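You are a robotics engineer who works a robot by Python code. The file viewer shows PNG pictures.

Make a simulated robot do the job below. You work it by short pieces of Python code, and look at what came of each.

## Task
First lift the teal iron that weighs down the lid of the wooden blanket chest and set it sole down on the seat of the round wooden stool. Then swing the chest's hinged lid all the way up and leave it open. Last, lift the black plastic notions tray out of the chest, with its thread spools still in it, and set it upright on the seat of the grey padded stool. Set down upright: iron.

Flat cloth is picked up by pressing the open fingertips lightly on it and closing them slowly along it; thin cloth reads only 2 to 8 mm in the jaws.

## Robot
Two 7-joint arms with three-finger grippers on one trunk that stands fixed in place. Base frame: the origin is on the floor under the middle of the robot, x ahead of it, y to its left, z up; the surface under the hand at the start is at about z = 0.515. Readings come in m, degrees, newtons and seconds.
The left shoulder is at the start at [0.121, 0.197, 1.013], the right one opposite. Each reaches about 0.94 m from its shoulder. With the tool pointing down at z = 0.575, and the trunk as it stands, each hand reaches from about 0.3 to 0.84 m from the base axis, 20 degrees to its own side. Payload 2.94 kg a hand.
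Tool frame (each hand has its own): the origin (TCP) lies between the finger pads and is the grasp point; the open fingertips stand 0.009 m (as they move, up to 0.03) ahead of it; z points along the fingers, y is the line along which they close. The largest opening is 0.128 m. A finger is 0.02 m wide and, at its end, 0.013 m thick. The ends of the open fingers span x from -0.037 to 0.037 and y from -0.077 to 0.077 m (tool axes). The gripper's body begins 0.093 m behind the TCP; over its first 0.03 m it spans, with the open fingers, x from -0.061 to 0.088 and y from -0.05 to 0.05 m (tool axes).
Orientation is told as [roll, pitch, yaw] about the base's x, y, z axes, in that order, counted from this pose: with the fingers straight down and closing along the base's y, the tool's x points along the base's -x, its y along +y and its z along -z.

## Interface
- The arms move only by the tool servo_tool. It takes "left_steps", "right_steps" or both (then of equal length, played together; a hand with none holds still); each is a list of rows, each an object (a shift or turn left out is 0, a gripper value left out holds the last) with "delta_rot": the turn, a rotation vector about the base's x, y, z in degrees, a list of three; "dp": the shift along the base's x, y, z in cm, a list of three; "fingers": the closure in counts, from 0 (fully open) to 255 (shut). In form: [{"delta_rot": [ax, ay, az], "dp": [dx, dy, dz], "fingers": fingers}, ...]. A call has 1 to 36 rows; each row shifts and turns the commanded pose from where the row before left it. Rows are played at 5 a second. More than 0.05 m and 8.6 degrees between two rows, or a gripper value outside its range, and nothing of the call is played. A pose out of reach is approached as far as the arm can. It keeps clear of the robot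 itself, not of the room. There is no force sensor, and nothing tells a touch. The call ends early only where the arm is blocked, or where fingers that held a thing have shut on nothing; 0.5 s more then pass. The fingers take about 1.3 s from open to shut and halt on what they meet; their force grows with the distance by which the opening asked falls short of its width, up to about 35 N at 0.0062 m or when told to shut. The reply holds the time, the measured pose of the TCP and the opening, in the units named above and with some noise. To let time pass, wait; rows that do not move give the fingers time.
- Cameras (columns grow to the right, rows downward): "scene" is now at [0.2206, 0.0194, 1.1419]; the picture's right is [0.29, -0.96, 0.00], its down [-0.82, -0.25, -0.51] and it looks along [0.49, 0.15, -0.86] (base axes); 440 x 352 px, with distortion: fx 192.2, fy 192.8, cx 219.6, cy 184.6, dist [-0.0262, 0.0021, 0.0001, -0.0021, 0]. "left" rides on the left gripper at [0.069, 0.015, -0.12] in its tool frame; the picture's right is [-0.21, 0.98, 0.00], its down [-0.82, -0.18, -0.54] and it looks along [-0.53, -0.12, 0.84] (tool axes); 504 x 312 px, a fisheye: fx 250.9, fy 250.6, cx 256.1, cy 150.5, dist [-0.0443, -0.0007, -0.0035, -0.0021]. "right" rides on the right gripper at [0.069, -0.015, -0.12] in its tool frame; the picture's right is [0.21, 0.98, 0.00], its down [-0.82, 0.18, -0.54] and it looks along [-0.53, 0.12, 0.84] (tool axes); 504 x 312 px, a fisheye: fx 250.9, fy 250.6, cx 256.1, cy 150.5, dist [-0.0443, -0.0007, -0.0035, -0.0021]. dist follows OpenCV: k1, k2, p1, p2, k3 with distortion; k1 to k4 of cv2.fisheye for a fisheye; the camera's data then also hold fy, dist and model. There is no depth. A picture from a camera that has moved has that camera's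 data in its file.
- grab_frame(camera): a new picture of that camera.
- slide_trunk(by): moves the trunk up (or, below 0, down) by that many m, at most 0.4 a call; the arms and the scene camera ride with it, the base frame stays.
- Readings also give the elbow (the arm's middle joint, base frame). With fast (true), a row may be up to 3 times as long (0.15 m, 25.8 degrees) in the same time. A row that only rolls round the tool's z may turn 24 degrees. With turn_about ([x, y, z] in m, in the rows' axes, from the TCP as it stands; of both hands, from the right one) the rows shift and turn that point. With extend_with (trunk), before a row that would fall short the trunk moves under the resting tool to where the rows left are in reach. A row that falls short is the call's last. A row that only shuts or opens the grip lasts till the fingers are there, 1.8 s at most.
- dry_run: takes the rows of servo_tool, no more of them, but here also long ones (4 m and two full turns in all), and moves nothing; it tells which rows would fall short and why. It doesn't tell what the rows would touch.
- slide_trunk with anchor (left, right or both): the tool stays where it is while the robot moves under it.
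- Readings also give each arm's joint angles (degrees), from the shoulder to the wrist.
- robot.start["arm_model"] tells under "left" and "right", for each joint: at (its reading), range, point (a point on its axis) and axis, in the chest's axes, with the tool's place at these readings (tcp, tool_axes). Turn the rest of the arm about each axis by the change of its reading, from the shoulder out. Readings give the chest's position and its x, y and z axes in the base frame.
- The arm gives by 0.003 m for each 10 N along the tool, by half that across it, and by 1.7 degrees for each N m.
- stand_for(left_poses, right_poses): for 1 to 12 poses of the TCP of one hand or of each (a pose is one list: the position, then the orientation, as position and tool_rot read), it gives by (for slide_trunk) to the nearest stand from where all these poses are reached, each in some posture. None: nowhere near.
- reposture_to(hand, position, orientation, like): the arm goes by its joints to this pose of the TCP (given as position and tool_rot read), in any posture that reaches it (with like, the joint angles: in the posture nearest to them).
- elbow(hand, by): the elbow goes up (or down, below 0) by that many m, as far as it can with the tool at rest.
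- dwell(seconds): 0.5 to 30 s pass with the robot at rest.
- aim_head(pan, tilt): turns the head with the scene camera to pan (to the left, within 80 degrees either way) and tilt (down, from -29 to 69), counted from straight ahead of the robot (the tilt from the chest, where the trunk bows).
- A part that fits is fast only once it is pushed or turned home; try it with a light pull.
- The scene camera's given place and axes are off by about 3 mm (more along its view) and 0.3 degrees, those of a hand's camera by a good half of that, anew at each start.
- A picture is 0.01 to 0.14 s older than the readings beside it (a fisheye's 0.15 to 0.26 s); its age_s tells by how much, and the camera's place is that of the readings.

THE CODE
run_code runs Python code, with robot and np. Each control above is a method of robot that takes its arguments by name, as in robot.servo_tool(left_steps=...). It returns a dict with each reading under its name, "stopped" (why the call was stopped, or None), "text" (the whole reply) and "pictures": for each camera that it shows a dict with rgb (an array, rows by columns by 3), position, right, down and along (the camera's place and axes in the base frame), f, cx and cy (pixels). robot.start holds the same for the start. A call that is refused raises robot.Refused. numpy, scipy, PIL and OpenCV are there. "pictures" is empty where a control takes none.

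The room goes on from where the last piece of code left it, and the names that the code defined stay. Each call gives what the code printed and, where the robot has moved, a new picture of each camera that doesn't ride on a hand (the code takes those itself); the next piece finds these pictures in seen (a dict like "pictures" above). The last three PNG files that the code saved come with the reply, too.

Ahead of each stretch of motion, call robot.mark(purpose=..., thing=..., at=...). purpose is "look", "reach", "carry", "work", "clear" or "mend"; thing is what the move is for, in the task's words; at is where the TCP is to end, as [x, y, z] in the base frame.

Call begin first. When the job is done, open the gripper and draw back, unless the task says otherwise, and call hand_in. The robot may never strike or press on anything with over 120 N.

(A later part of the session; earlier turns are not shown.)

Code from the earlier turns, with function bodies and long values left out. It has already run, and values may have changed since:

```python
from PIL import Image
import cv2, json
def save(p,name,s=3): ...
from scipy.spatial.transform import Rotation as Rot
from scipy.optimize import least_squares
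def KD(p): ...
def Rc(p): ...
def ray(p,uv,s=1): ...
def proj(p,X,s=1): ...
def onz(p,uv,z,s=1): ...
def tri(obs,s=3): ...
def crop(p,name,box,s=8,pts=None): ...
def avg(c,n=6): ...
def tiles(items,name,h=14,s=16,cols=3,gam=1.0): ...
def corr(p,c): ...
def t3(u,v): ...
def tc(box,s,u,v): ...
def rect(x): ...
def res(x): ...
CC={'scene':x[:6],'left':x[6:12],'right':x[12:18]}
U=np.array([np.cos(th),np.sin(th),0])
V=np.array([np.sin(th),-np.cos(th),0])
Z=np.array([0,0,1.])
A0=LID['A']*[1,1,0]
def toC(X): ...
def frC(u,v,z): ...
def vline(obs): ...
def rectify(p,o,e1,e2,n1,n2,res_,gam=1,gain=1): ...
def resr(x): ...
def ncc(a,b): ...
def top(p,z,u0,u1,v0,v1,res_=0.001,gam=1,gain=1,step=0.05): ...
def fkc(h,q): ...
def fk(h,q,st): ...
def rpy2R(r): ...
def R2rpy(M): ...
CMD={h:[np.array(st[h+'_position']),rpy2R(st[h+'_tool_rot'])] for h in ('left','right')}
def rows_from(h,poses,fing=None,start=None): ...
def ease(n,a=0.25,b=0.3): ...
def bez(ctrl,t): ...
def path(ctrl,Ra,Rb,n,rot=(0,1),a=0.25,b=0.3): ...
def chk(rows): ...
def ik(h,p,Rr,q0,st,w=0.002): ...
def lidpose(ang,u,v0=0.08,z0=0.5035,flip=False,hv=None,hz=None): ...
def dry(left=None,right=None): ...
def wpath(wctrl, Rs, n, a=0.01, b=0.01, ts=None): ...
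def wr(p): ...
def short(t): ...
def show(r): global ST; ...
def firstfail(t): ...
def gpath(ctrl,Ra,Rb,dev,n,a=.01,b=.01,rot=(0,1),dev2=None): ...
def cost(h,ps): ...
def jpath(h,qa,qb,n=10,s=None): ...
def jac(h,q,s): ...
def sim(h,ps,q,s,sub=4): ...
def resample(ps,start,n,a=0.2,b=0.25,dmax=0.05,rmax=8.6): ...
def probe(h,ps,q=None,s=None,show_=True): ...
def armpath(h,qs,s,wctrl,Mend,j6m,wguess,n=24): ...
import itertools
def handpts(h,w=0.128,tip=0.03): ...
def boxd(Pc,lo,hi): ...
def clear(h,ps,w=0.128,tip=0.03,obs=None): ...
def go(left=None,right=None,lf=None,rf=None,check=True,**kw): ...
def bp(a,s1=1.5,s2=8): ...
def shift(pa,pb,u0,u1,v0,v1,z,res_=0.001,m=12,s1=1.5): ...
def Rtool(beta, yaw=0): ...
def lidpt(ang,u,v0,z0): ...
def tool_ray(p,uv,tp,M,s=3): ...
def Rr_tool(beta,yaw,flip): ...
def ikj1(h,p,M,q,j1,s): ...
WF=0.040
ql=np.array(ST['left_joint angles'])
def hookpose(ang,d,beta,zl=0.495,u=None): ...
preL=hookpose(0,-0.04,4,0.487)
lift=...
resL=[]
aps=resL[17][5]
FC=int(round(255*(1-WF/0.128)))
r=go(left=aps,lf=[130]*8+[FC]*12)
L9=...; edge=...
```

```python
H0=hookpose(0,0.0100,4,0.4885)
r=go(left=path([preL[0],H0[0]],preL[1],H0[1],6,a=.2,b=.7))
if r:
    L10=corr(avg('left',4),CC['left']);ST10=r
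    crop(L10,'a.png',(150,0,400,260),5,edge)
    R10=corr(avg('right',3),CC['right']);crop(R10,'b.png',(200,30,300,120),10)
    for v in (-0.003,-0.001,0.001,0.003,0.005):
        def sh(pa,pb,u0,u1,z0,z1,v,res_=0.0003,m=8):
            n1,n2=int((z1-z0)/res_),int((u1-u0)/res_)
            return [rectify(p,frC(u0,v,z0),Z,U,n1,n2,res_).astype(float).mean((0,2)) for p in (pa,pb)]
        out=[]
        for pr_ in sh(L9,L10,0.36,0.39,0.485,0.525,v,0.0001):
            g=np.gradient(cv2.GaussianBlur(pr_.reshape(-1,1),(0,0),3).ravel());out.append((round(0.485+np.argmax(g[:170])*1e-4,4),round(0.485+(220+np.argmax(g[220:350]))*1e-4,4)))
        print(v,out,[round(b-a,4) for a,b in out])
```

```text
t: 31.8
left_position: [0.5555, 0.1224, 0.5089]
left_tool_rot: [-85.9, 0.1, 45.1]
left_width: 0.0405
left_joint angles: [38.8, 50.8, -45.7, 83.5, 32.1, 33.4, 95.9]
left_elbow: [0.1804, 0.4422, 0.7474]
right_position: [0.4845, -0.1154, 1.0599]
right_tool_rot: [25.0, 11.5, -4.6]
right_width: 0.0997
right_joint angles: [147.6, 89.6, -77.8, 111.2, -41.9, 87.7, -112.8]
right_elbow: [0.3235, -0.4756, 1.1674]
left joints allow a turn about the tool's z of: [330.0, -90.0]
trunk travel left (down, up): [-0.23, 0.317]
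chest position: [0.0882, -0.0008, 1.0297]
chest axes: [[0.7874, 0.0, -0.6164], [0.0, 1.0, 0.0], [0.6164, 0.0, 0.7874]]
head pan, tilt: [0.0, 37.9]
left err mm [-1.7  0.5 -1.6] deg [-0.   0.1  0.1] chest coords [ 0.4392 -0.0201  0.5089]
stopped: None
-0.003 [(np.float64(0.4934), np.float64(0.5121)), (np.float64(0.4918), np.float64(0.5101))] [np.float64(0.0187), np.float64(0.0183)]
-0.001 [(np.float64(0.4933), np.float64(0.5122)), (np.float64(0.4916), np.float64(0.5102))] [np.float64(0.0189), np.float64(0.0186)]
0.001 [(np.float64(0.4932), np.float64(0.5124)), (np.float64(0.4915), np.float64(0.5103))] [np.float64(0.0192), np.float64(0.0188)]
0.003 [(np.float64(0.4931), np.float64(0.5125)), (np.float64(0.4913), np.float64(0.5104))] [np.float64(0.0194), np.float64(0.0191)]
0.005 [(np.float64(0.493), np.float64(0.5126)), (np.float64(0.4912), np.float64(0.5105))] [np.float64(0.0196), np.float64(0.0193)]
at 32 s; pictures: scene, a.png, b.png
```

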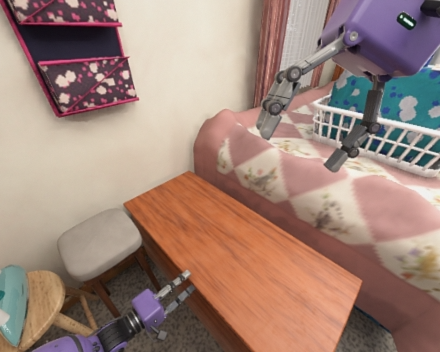

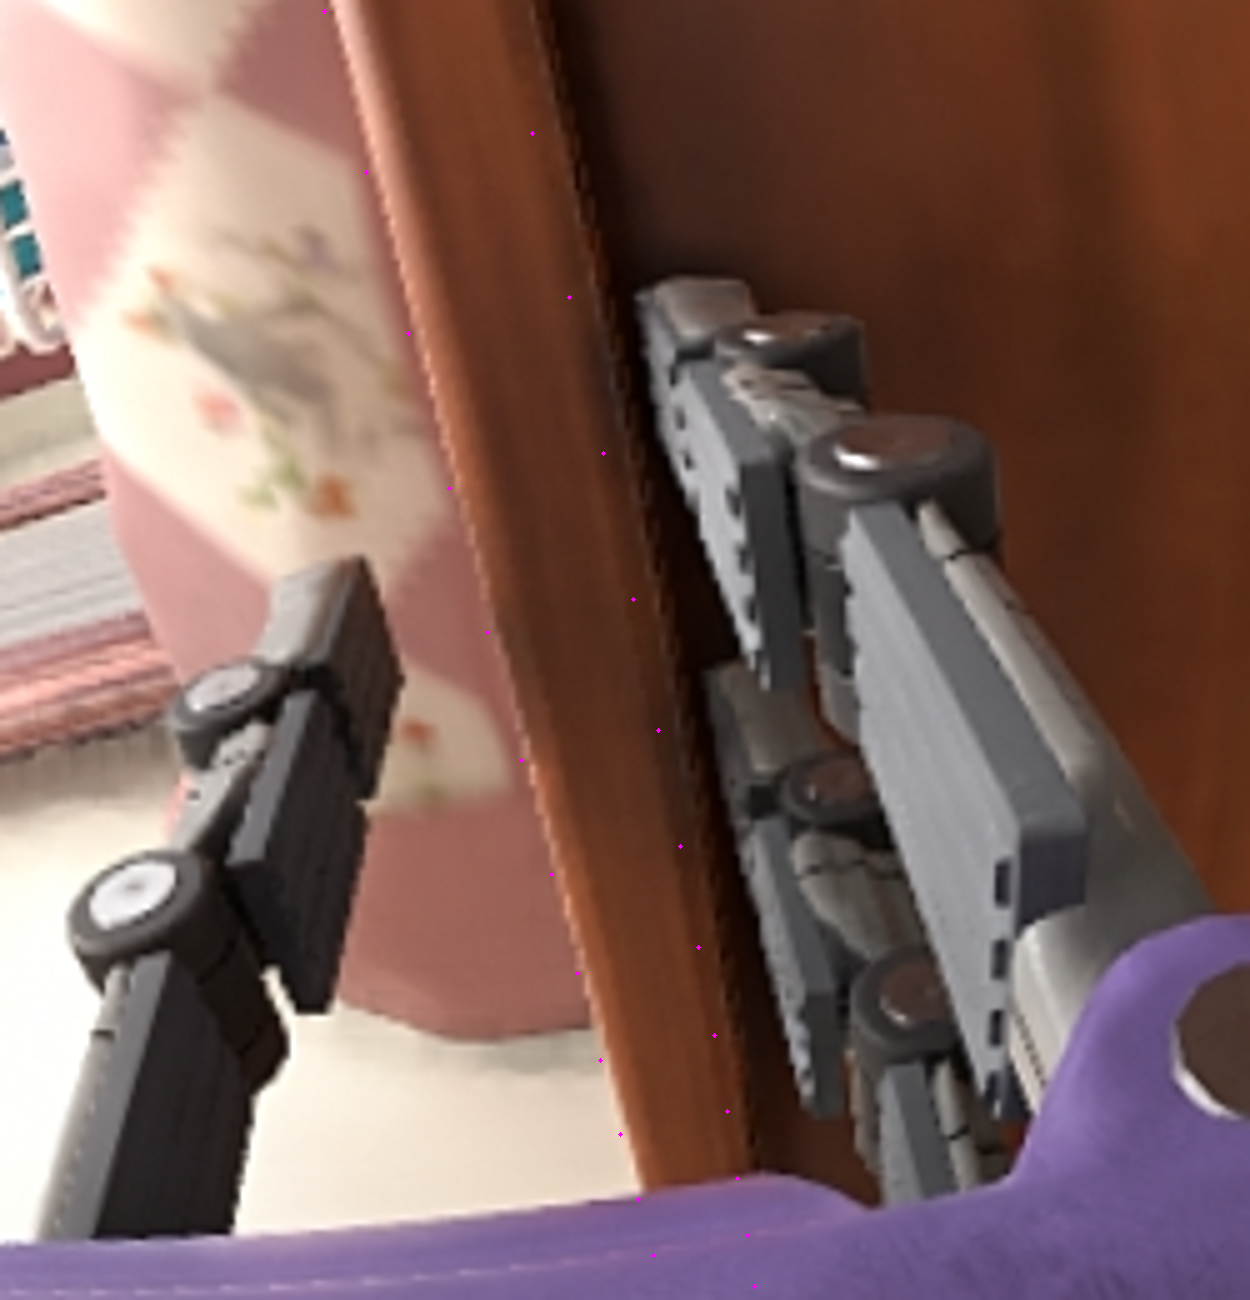

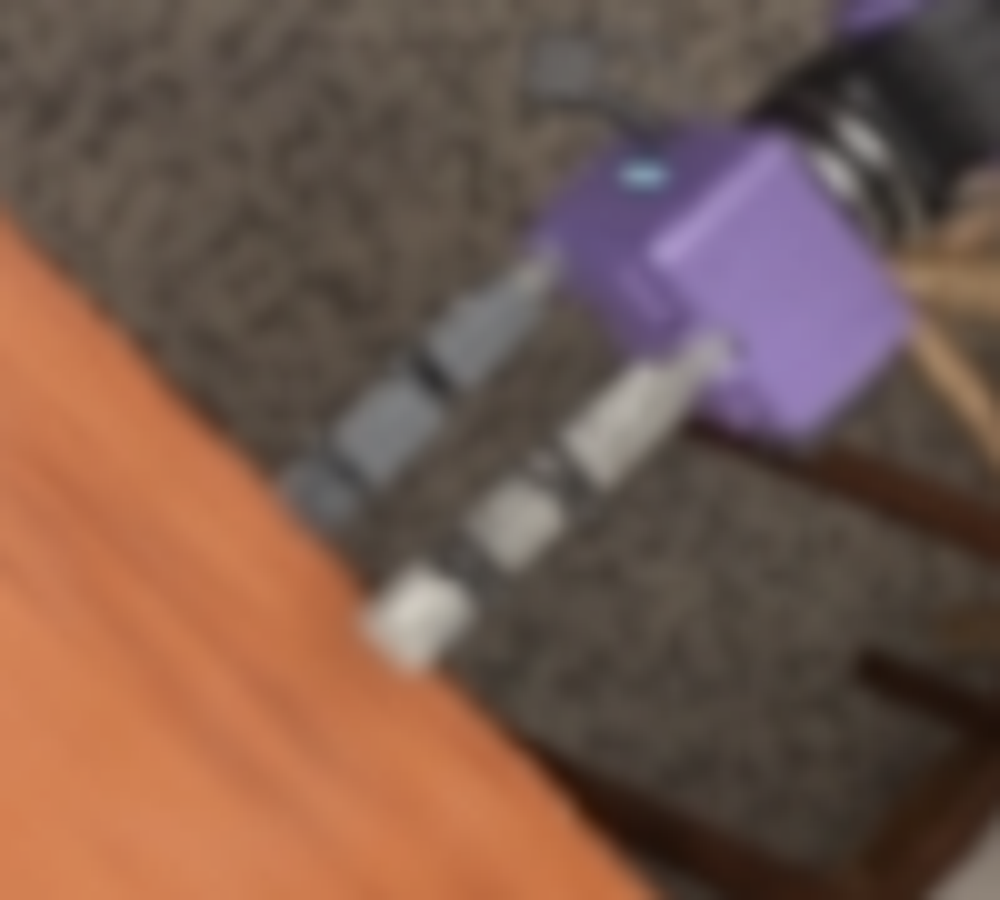

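```python
S10=corr(avg('scene',6),CC['scene']);R10=corr(avg('right',6),CC['right'])
Image.fromarray(np.vstack([np.hstack([top(p,z,0.37,0.50,-0.07,0.04,0.00025,step=0.01) for z in (0.489,0.513,0.535)]) for p in (R10,S10)])).save('a.png')
# stereo on the body's face and the lid's edge between the two hand pictures (scale only)
def prof(p,v,z0,z1,u0=0.345,u1=0.385,res_=0.0002):
    return rectify(p,frC(u0,v,z0),Z,U,int((z1-z0)/res_),int((u1-u0)/res_),res_).astype(float)[...,0].mean(0)
for v in np.arange(0.004,0.024,0.002):
    a,b=[prof(p,v,0.37,0.48) for p in (L9,L10)]
    f=lambda a:(cv2.GaussianBlur(np.log(a+1).reshape(-1,1),(0,0),3)-cv2.GaussianBlur(np.log(a+1).reshape(-1,1),(0,0),25)).astype(np.float32)
    c=cv2.matchTemplate(f(a),f(b)[30:-30],cv2.TM_CCOEFF_NORMED);print(round(v,3),round(float(c.max()),3),(c.argmax()-30)*0.2)
```

```text
0.004 0.947 1.0
0.006 0.945 1.2000000000000002
0.008 0.943 1.6
0.01 0.941 1.8
0.012 0.939 2.2
0.014 0.938 2.4000000000000004
0.016 0.936 2.6
0.018 0.935 3.0
0.02 0.933 3.2
0.022 0.931 3.6
at 32 s; pictures: a.png
```

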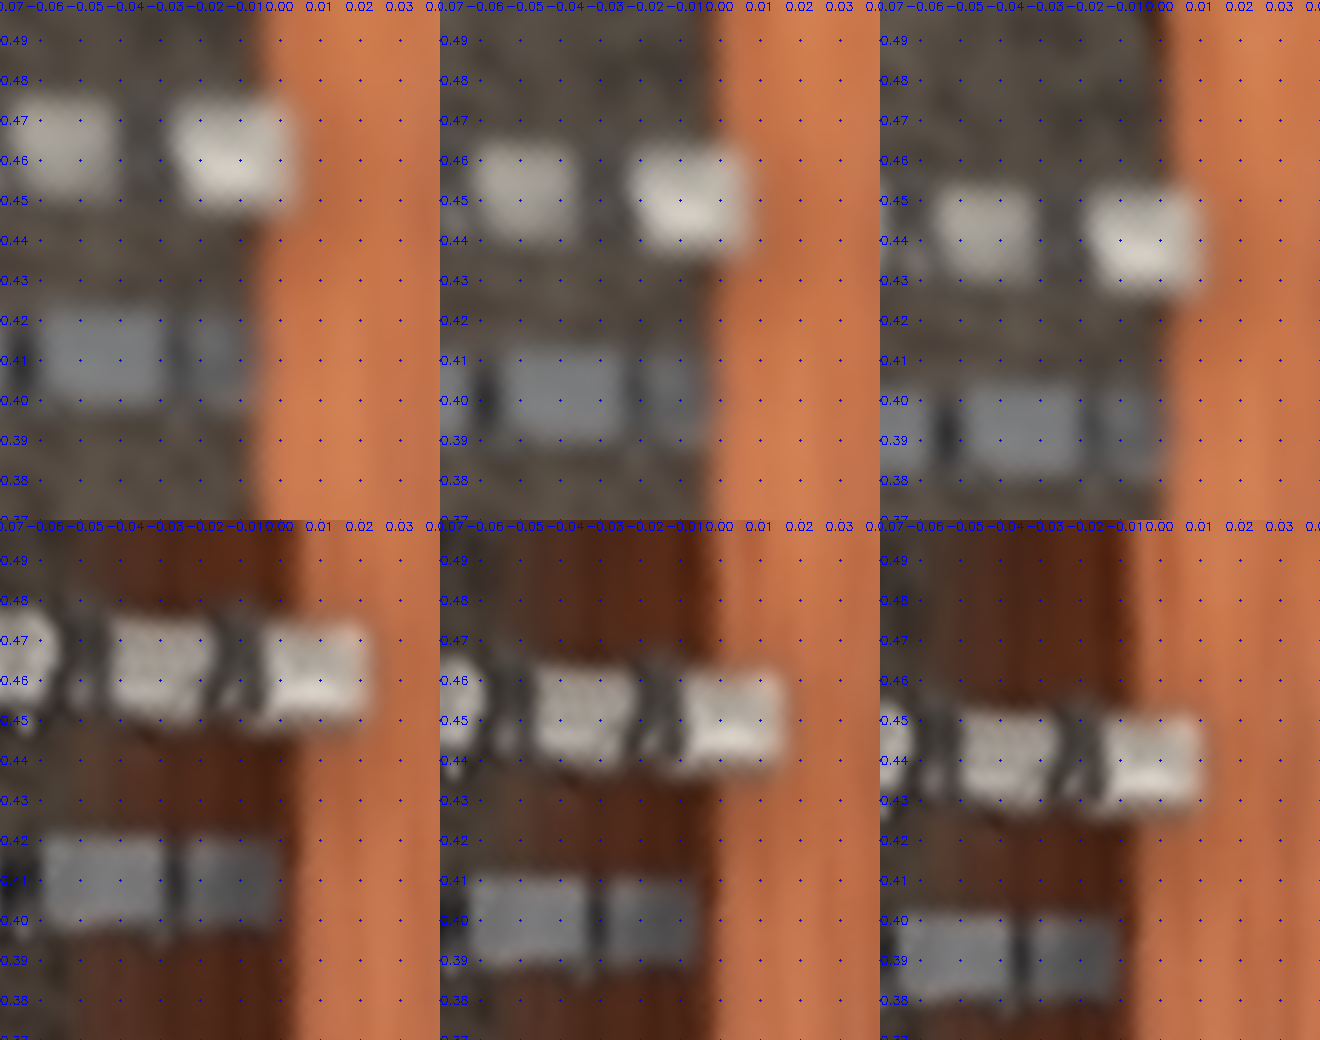

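```python
robot.mark(purpose='work',thing="chest's hinged lid",at=[float(a) for a in hookpose(58,0.028,32)[0]])
angs=[0,0.9,2.1,3.6,5.6,8,10.5,12.7,14]
ds=[0.0115,0.012,0.0125,0.0135,0.017,0.022,0.026,0.028,0.029]
def beta_of(a): return 4+max(0,a-4)*0.52
seg=[hookpose(a,d,beta_of(a),0.494) for a,d in zip(angs,ds)]
probe('left',seg)
r=go(left=seg)
if r:
    L11=corr(avg('left',4),CC['left']);save(L11,'a.png',3)
    R11=corr(avg('right',4),CC['right']);S11=corr(avg('scene',4),CC['scene'])
    def lidwire(a): return [lidpt(a,u,v,0.513) for u in np.linspace(0,0.954,20) for v in (0,0.411)]+[lidpt(a,u,v,0.513) for u in (0,0.954) for v in np.linspace(0,0.411,10)]
    crop(R11,'b.png',(0,0,504,312),3,lidwire(14));crop(S11,'c.png',(0,100,440,352),3,lidwire(14))
```

```text
ok [ 36.  56. -34. 105.  39.   9.  92.]
t: 34.0
left_position: [0.5765, 0.1025, 0.601]
left_tool_rot: [-78.8, 0.0, 45.1]
left_width: 0.0428
left_joint angles: [35.5, 56.6, -34.2, 105.4, 39.0, 7.6, 91.9]
left_elbow: [0.1756, 0.4694, 0.7791]
right_position: [0.4842, -0.1137, 1.0608]
right_tool_rot: [25.0, 11.5, -4.6]
right_width: 0.0997
right_joint angles: [147.6, 89.6, -77.8, 111.2, -41.8, 87.7, -112.8]
right_elbow: [0.3235, -0.4756, 1.1674]
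left joints allow a turn about the tool's z of: [360.0, -110.0]
trunk travel left (down, up): [-0.23, 0.317]
chest position: [0.0888, -0.0004, 1.0297]
chest axes: [[0.7871, -0.0003, -0.6169], [0.0, 1.0, -0.0005], [0.6169, 0.0004, 0.7871]]
head pan, tilt: [0.0, 37.9]
left err mm [-3.5  3.4 -8.5] deg [1.4 1.4 0.1] chest coords [0.44   0.0088 0.601 ]
stopped: None
at 34 s; pictures: scene, a.png, b.png, c.png
```

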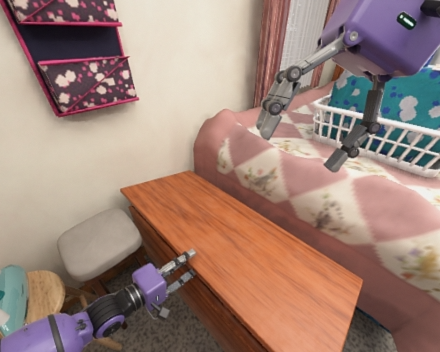

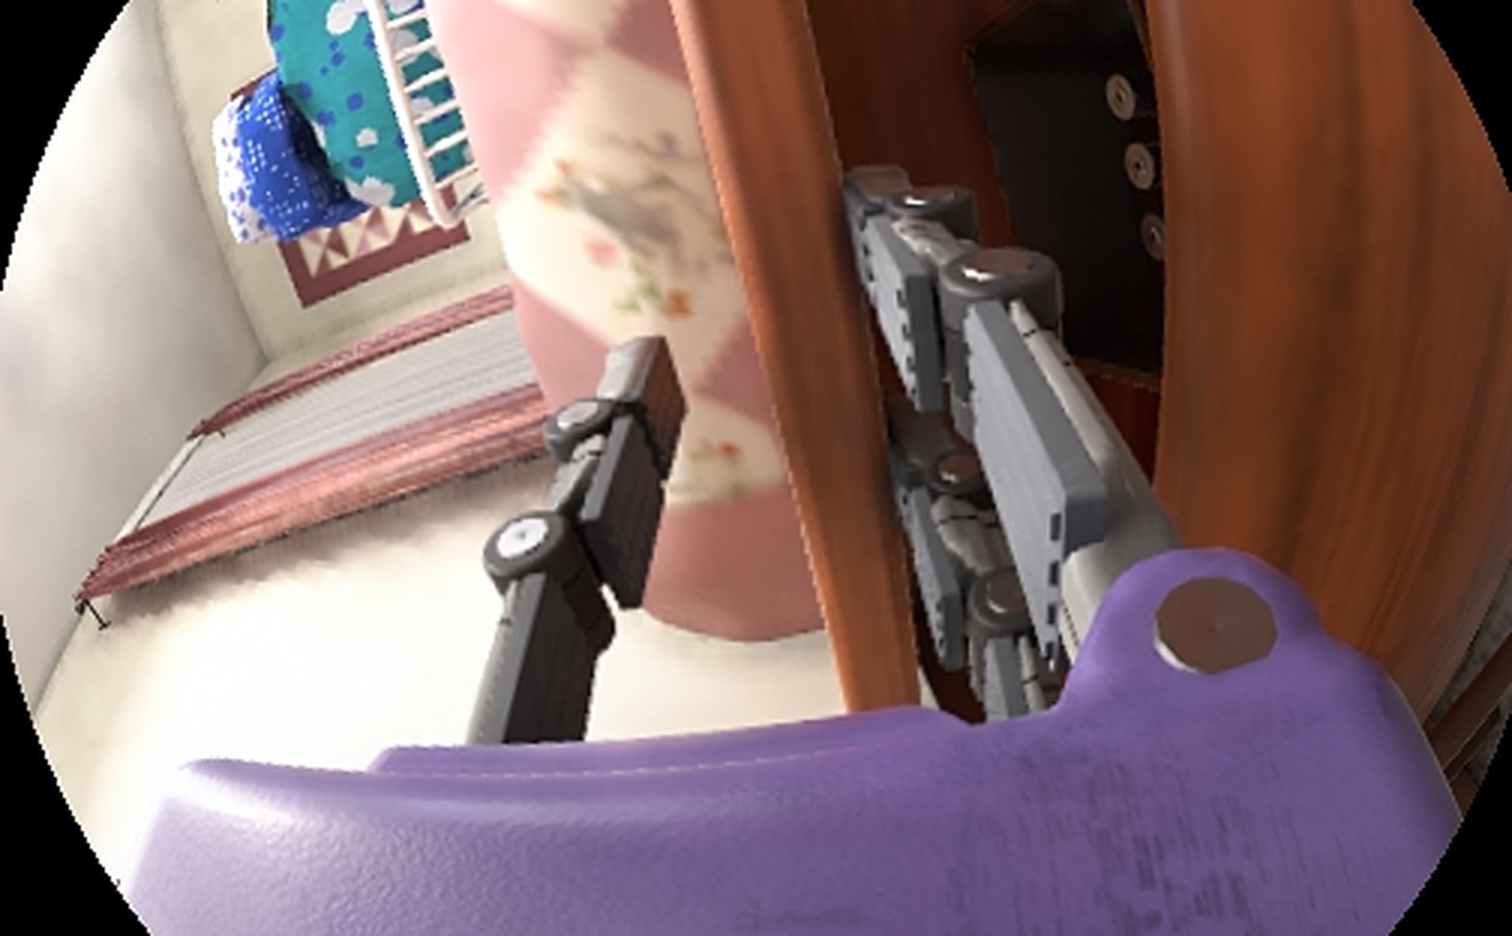

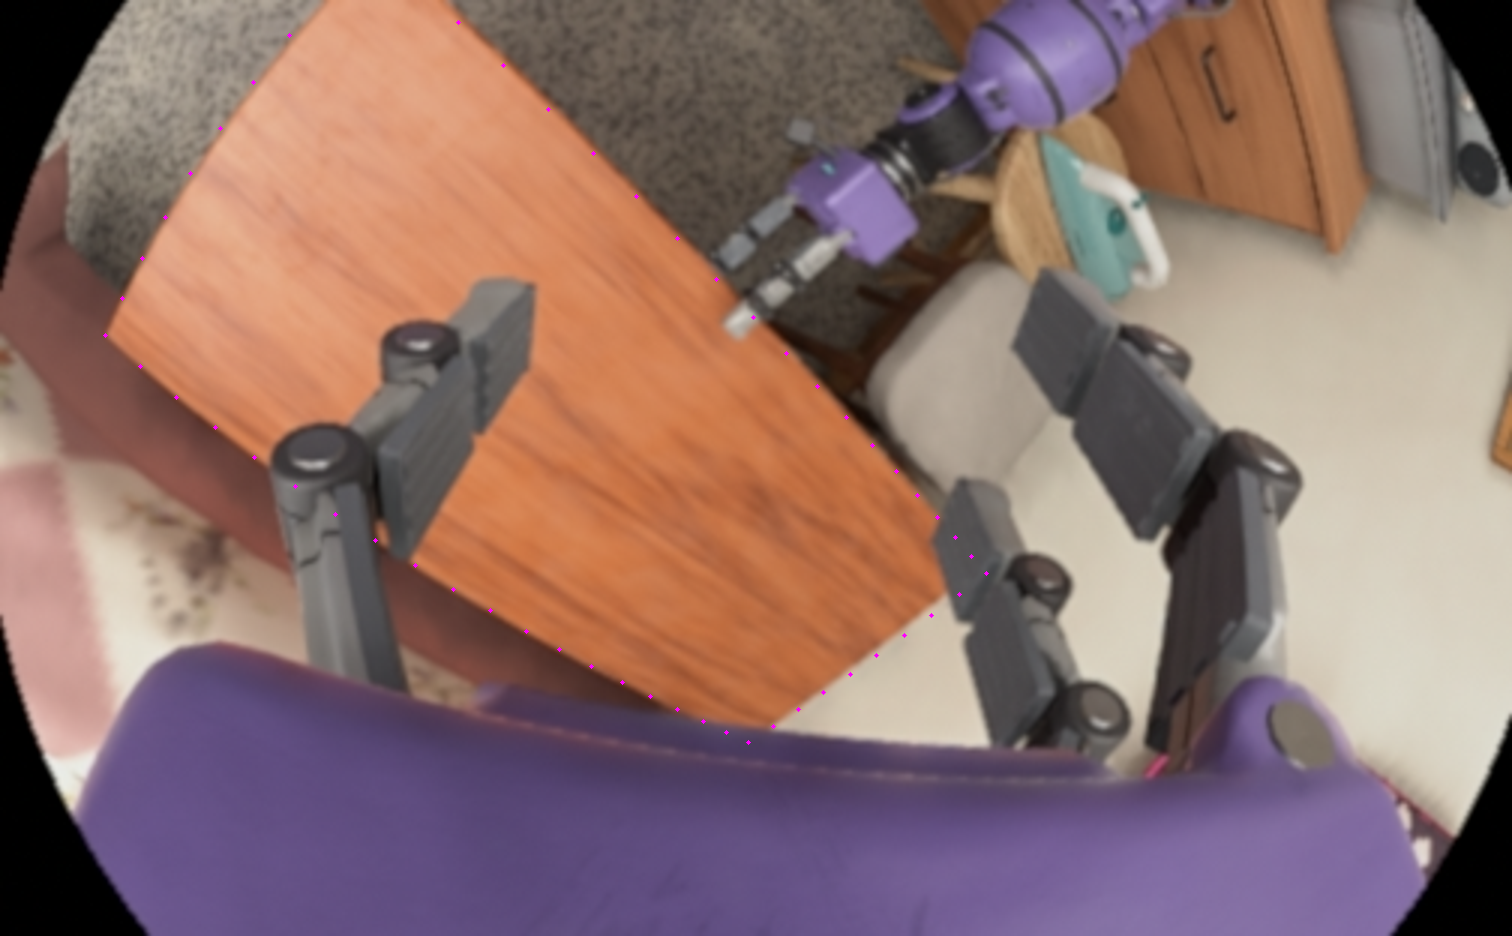

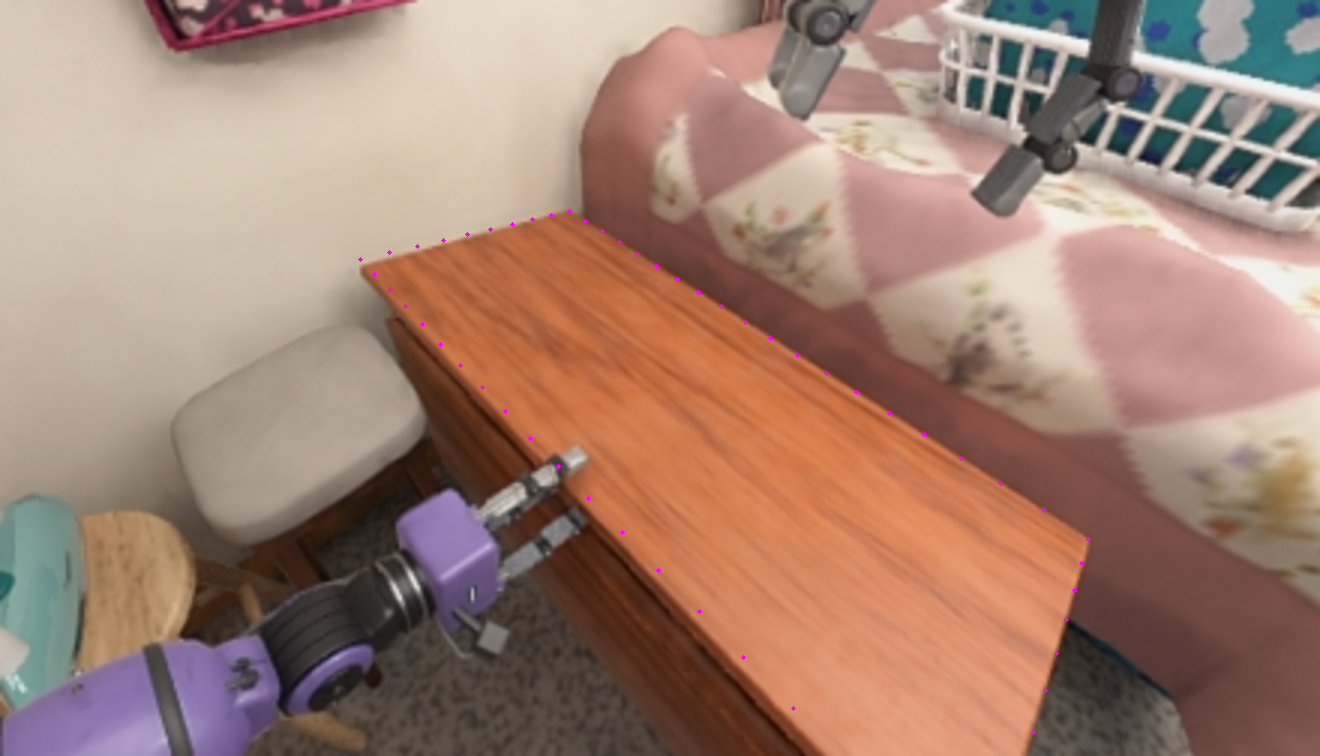

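```python
aa=14+(59-14)*ease(15,.25,.3)
seg=[hookpose(a,0.029+0.002*(a-14)/45,beta_of(a),0.494) for a in aa]
k,o=probe('left',seg);print([x[0].round(0) for x in o[::3]])
r=go(left=seg)
if r:
    L12=corr(avg('left',4),CC['left']);save(L12,'a.png',3)
    R12=corr(avg('right',4),CC['right']);S12=corr(avg('scene',4),CC['scene'])
    crop(R12,'b.png',(0,0,504,312),3,lidwire(58));crop(S12,'c.png',(0,0,440,352),3,lidwire(58))
```

```text
ok [ 79.  47. -27. 111.  49. -62. 106.]
[array([ 36.,  56., -34., 106.,  39.,   8.,  92.]), array([ 36.,  56., -26., 115.,  41.,  -8.,  93.]), array([ 46.,  54., -21., 122.,  42., -32.,  99.]), array([ 63.,  52., -23., 120.,  45., -50., 105.]), array([ 77.,  48., -27., 113.,  48., -61., 106.])]
t: 37.3
left_position: [0.7079, -0.0289, 0.8482]
left_tool_rot: [-56.6, 0.1, 44.9]
left_width: 0.0415
left_joint angles: [79.8, 47.7, -28.1, 111.6, 49.4, -62.5, 106.5]
left_elbow: [0.3961, 0.3642, 0.8384]
right_position: [0.4836, -0.1132, 1.0599]
right_tool_rot: [24.9, 11.5, -4.6]
right_width: 0.0997
right_joint angles: [147.5, 89.6, -77.7, 111.2, -41.9, 87.7, -112.7]
right_elbow: [0.3235, -0.4756, 1.1674]
left joints allow a turn about the tool's z of: [80.0, -120.0]
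trunk travel left (down, up): [-0.23, 0.317]
chest position: [0.0878, -0.0003, 1.0297]
chest axes: [[0.7877, -0.0003, -0.6161], [0.0, 1.0, -0.0005], [0.6161, 0.0004, 0.7877]]
head pan, tilt: [0.0, 37.9]
left err mm [-2.4  2.1  0.6] deg [ 0.5  0.6 -0.1] chest coords [0.4398 0.1947 0.8482]
stopped: None
at 37 s; pictures: scene, a.png, b.png, c.png
```

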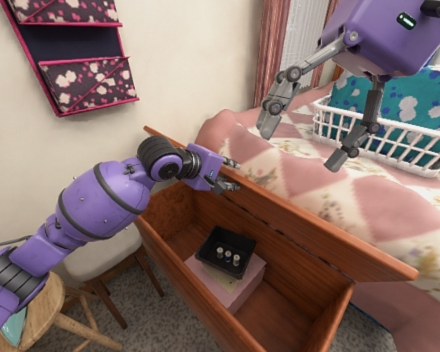

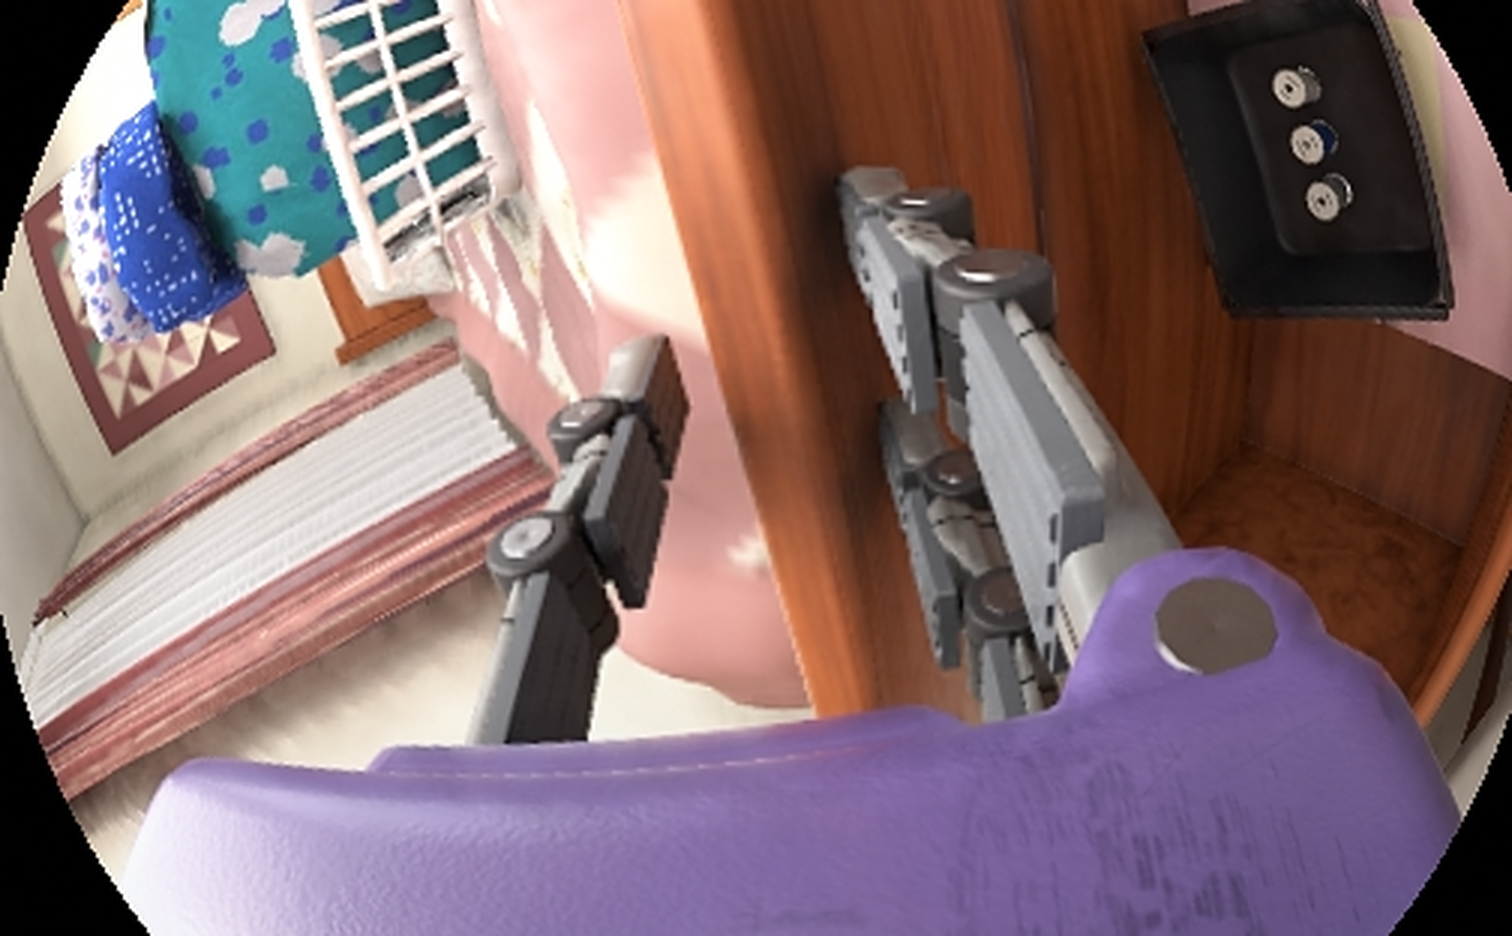

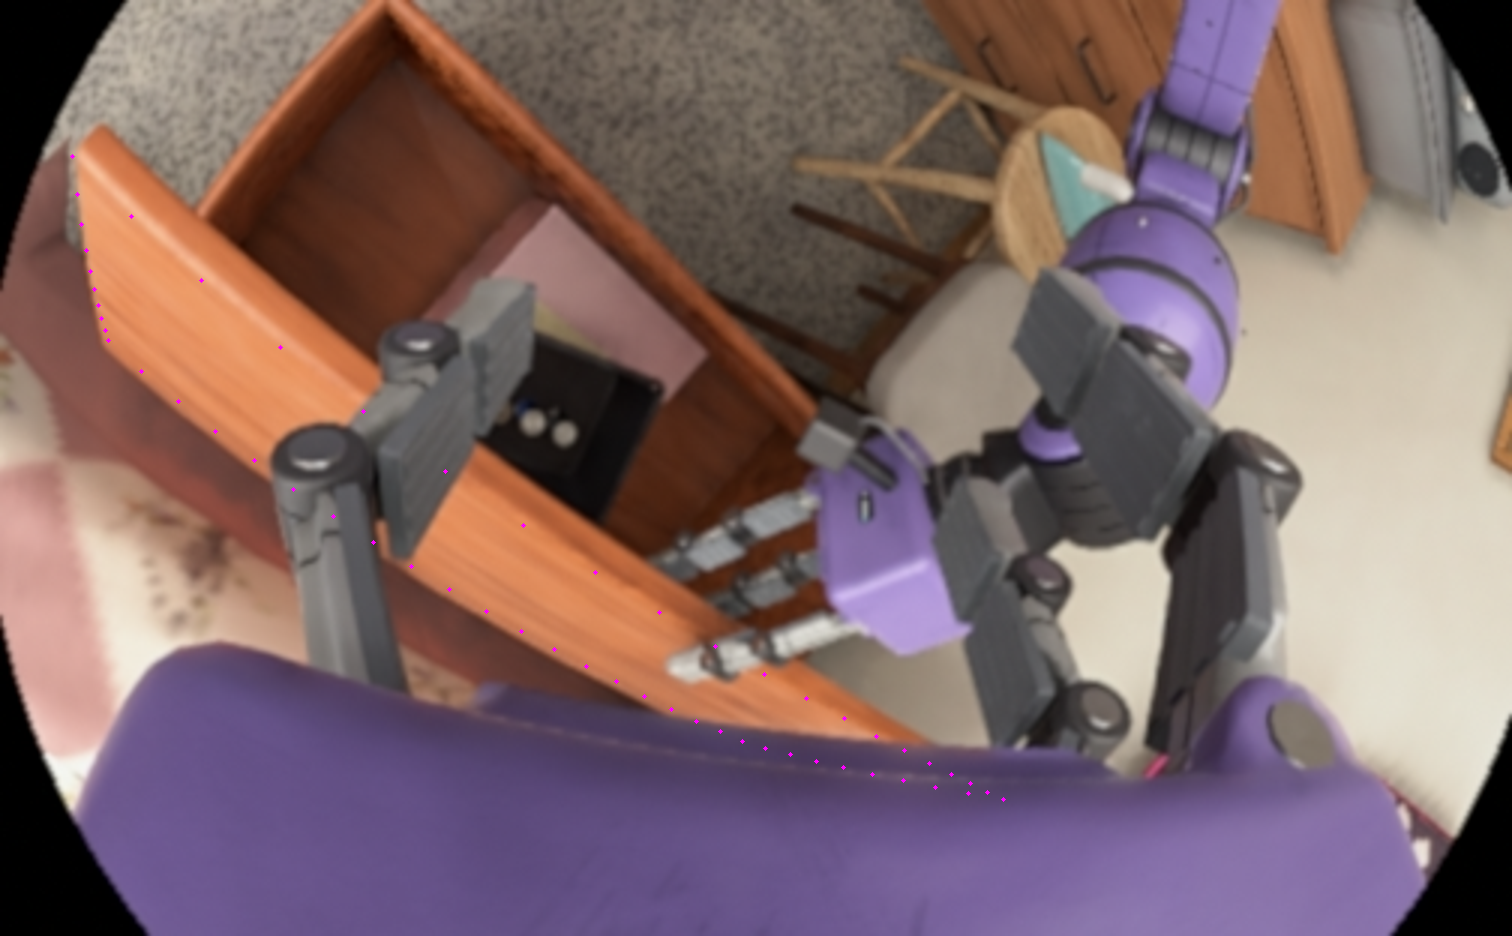

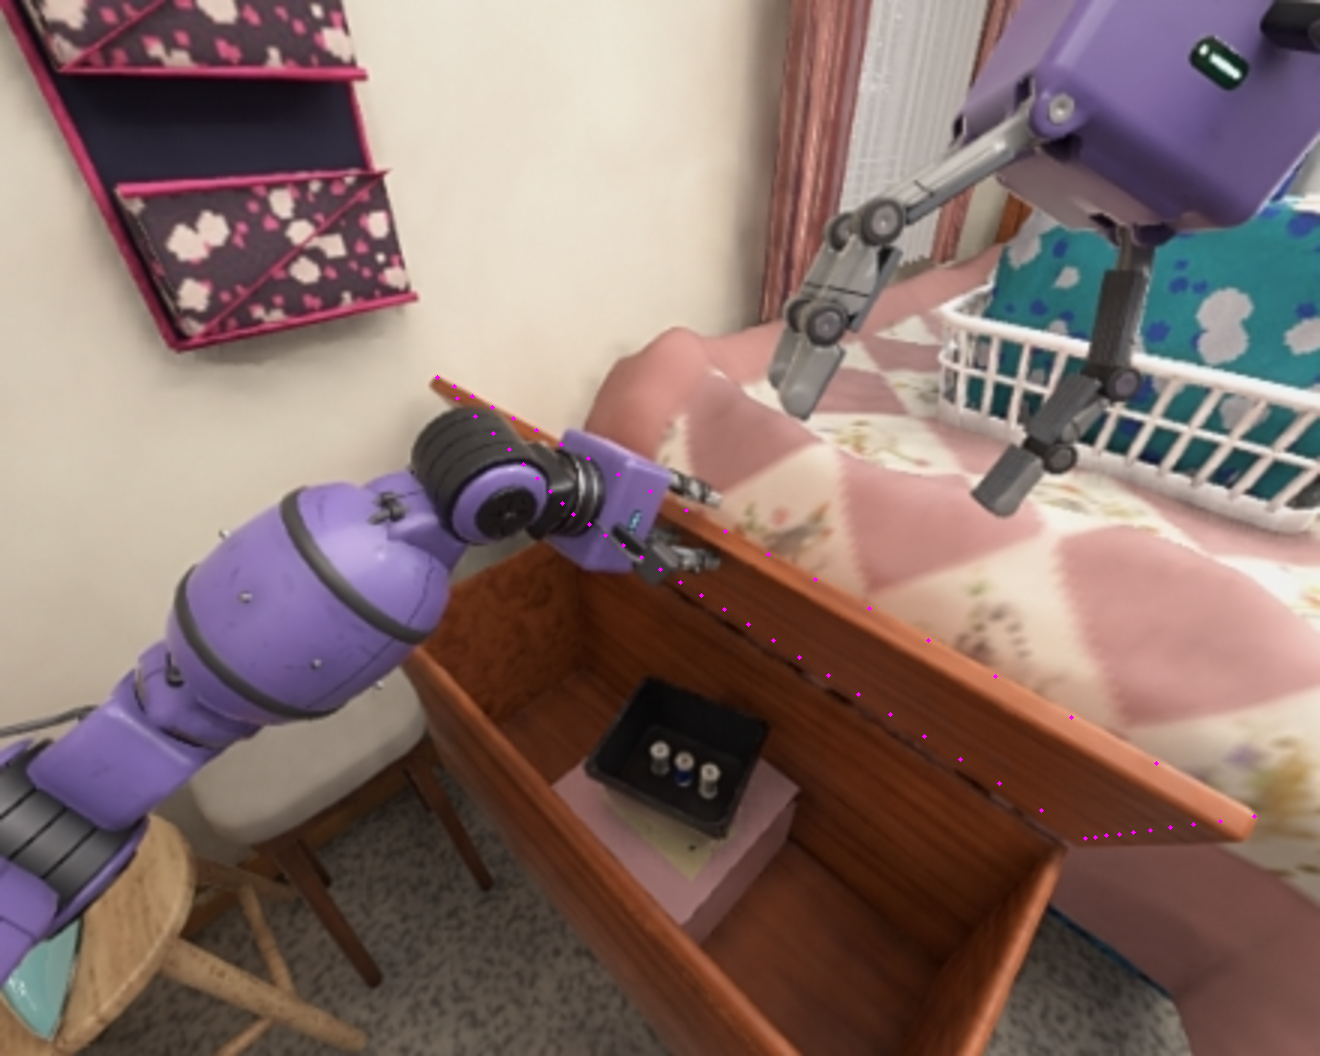

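```python
lobs=[(R12,(77,153),(0,0,0.513)),(S12,(1255,816),(0,0,0.513)),(R12,(101,123),(0,0,0.494)),(S12,(1243,840),(0,0,0.494)),(R12,(104,346),(0,0.411,0.513)),(S12,(1067,847),(0,0.411,0.494)),(S12,(436,376),(0.954,0,0.513)),(S12,(429,384),(0.954,0,0.494))]
def lp(a,hv,hz,c):
    H=frC(c[0],hv,hz);return H+Rot.from_rotvec(U*np.radians(a)).apply(frC(*c)-H)
def linedist(p,uv,X):
    o,d=ray(p,uv,3);n=np.cross(d,U);n/=np.linalg.norm(n);return n@(X-o)
def f(x):
    r=[(proj(p,lp(*x,c),3)[0]-uv)/2 for p,uv,c in lobs]
    r.append(np.array([linedist(L12,uv,lp(*x,(0,0.001,0.512)))/0.002 for uv in [(616,5),(705,320),(810,700)]]))
    return np.concatenate(r)
so=least_squares(f,[58,0.405,0.494],x_scale=[1,.01,.01]);print(so.x,so.fun.round(1))
print(toC(tri([(R12,(77,153)),(S12,(1255,816))])[0]),toC(tri([(R12,(101,123)),(S12,(1243,840))])[0]),toC(lp(*so.x,(0,0,0.513))),toC(lp(*so.x,(0,0,0.494))))
# hinge line from two views
A=[];b=[]
for p,uv in [(L12,(1012,20)),(L12,(1040,200)),(S12,(840,688)),(S12,(1000,798))]:
    o,d=ray(p,uv,3);n=np.cross(d,U);n/=np.linalg.norm(n);A.append([n@V,n@Z]);b.append(n@(o-A0))
print('hinge',np.linalg.lstsq(np.array(A),np.array(b),rcond=None)[0])
q=dict(S12);q['rgb']=(255*np.clip(1.3*S12['rgb']/255.,0,1)**0.55).astype(np.uint8);crop(q,'a.png',(175,210,285,320),11)
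q=dict(L12);q['rgb']=(255*np.clip(1.3*L12['rgb']/255.,0,1)**0.55).astype(np.uint8);crop(q,'b.png',(370,0,504,130),9)
q=dict(R12);q['rgb']=(255*np.clip(1.3*R12['rgb']/255.,0,1)**0.55).astype(np.uint8);crop(q,'c.png',(135,60,255,190),9)
```

```text
[57.51    0.4096  0.4946] [-2.6  0.5  0.7 -0.2 -1.5 -0.1 -0.5  2.1  0.7 -1.4  6.2  1.2 -0.3  0.  -1.   0.8 -1.1 -0.8 -1.2]
[0.002  0.2029 0.8507] [0.0028 0.1871 0.8446] [-0.      0.2051  0.8499] [-0.      0.1891  0.8397]
hinge [0.3241 0.6025]
at 37 s; pictures: a.png, b.png, c.png
```

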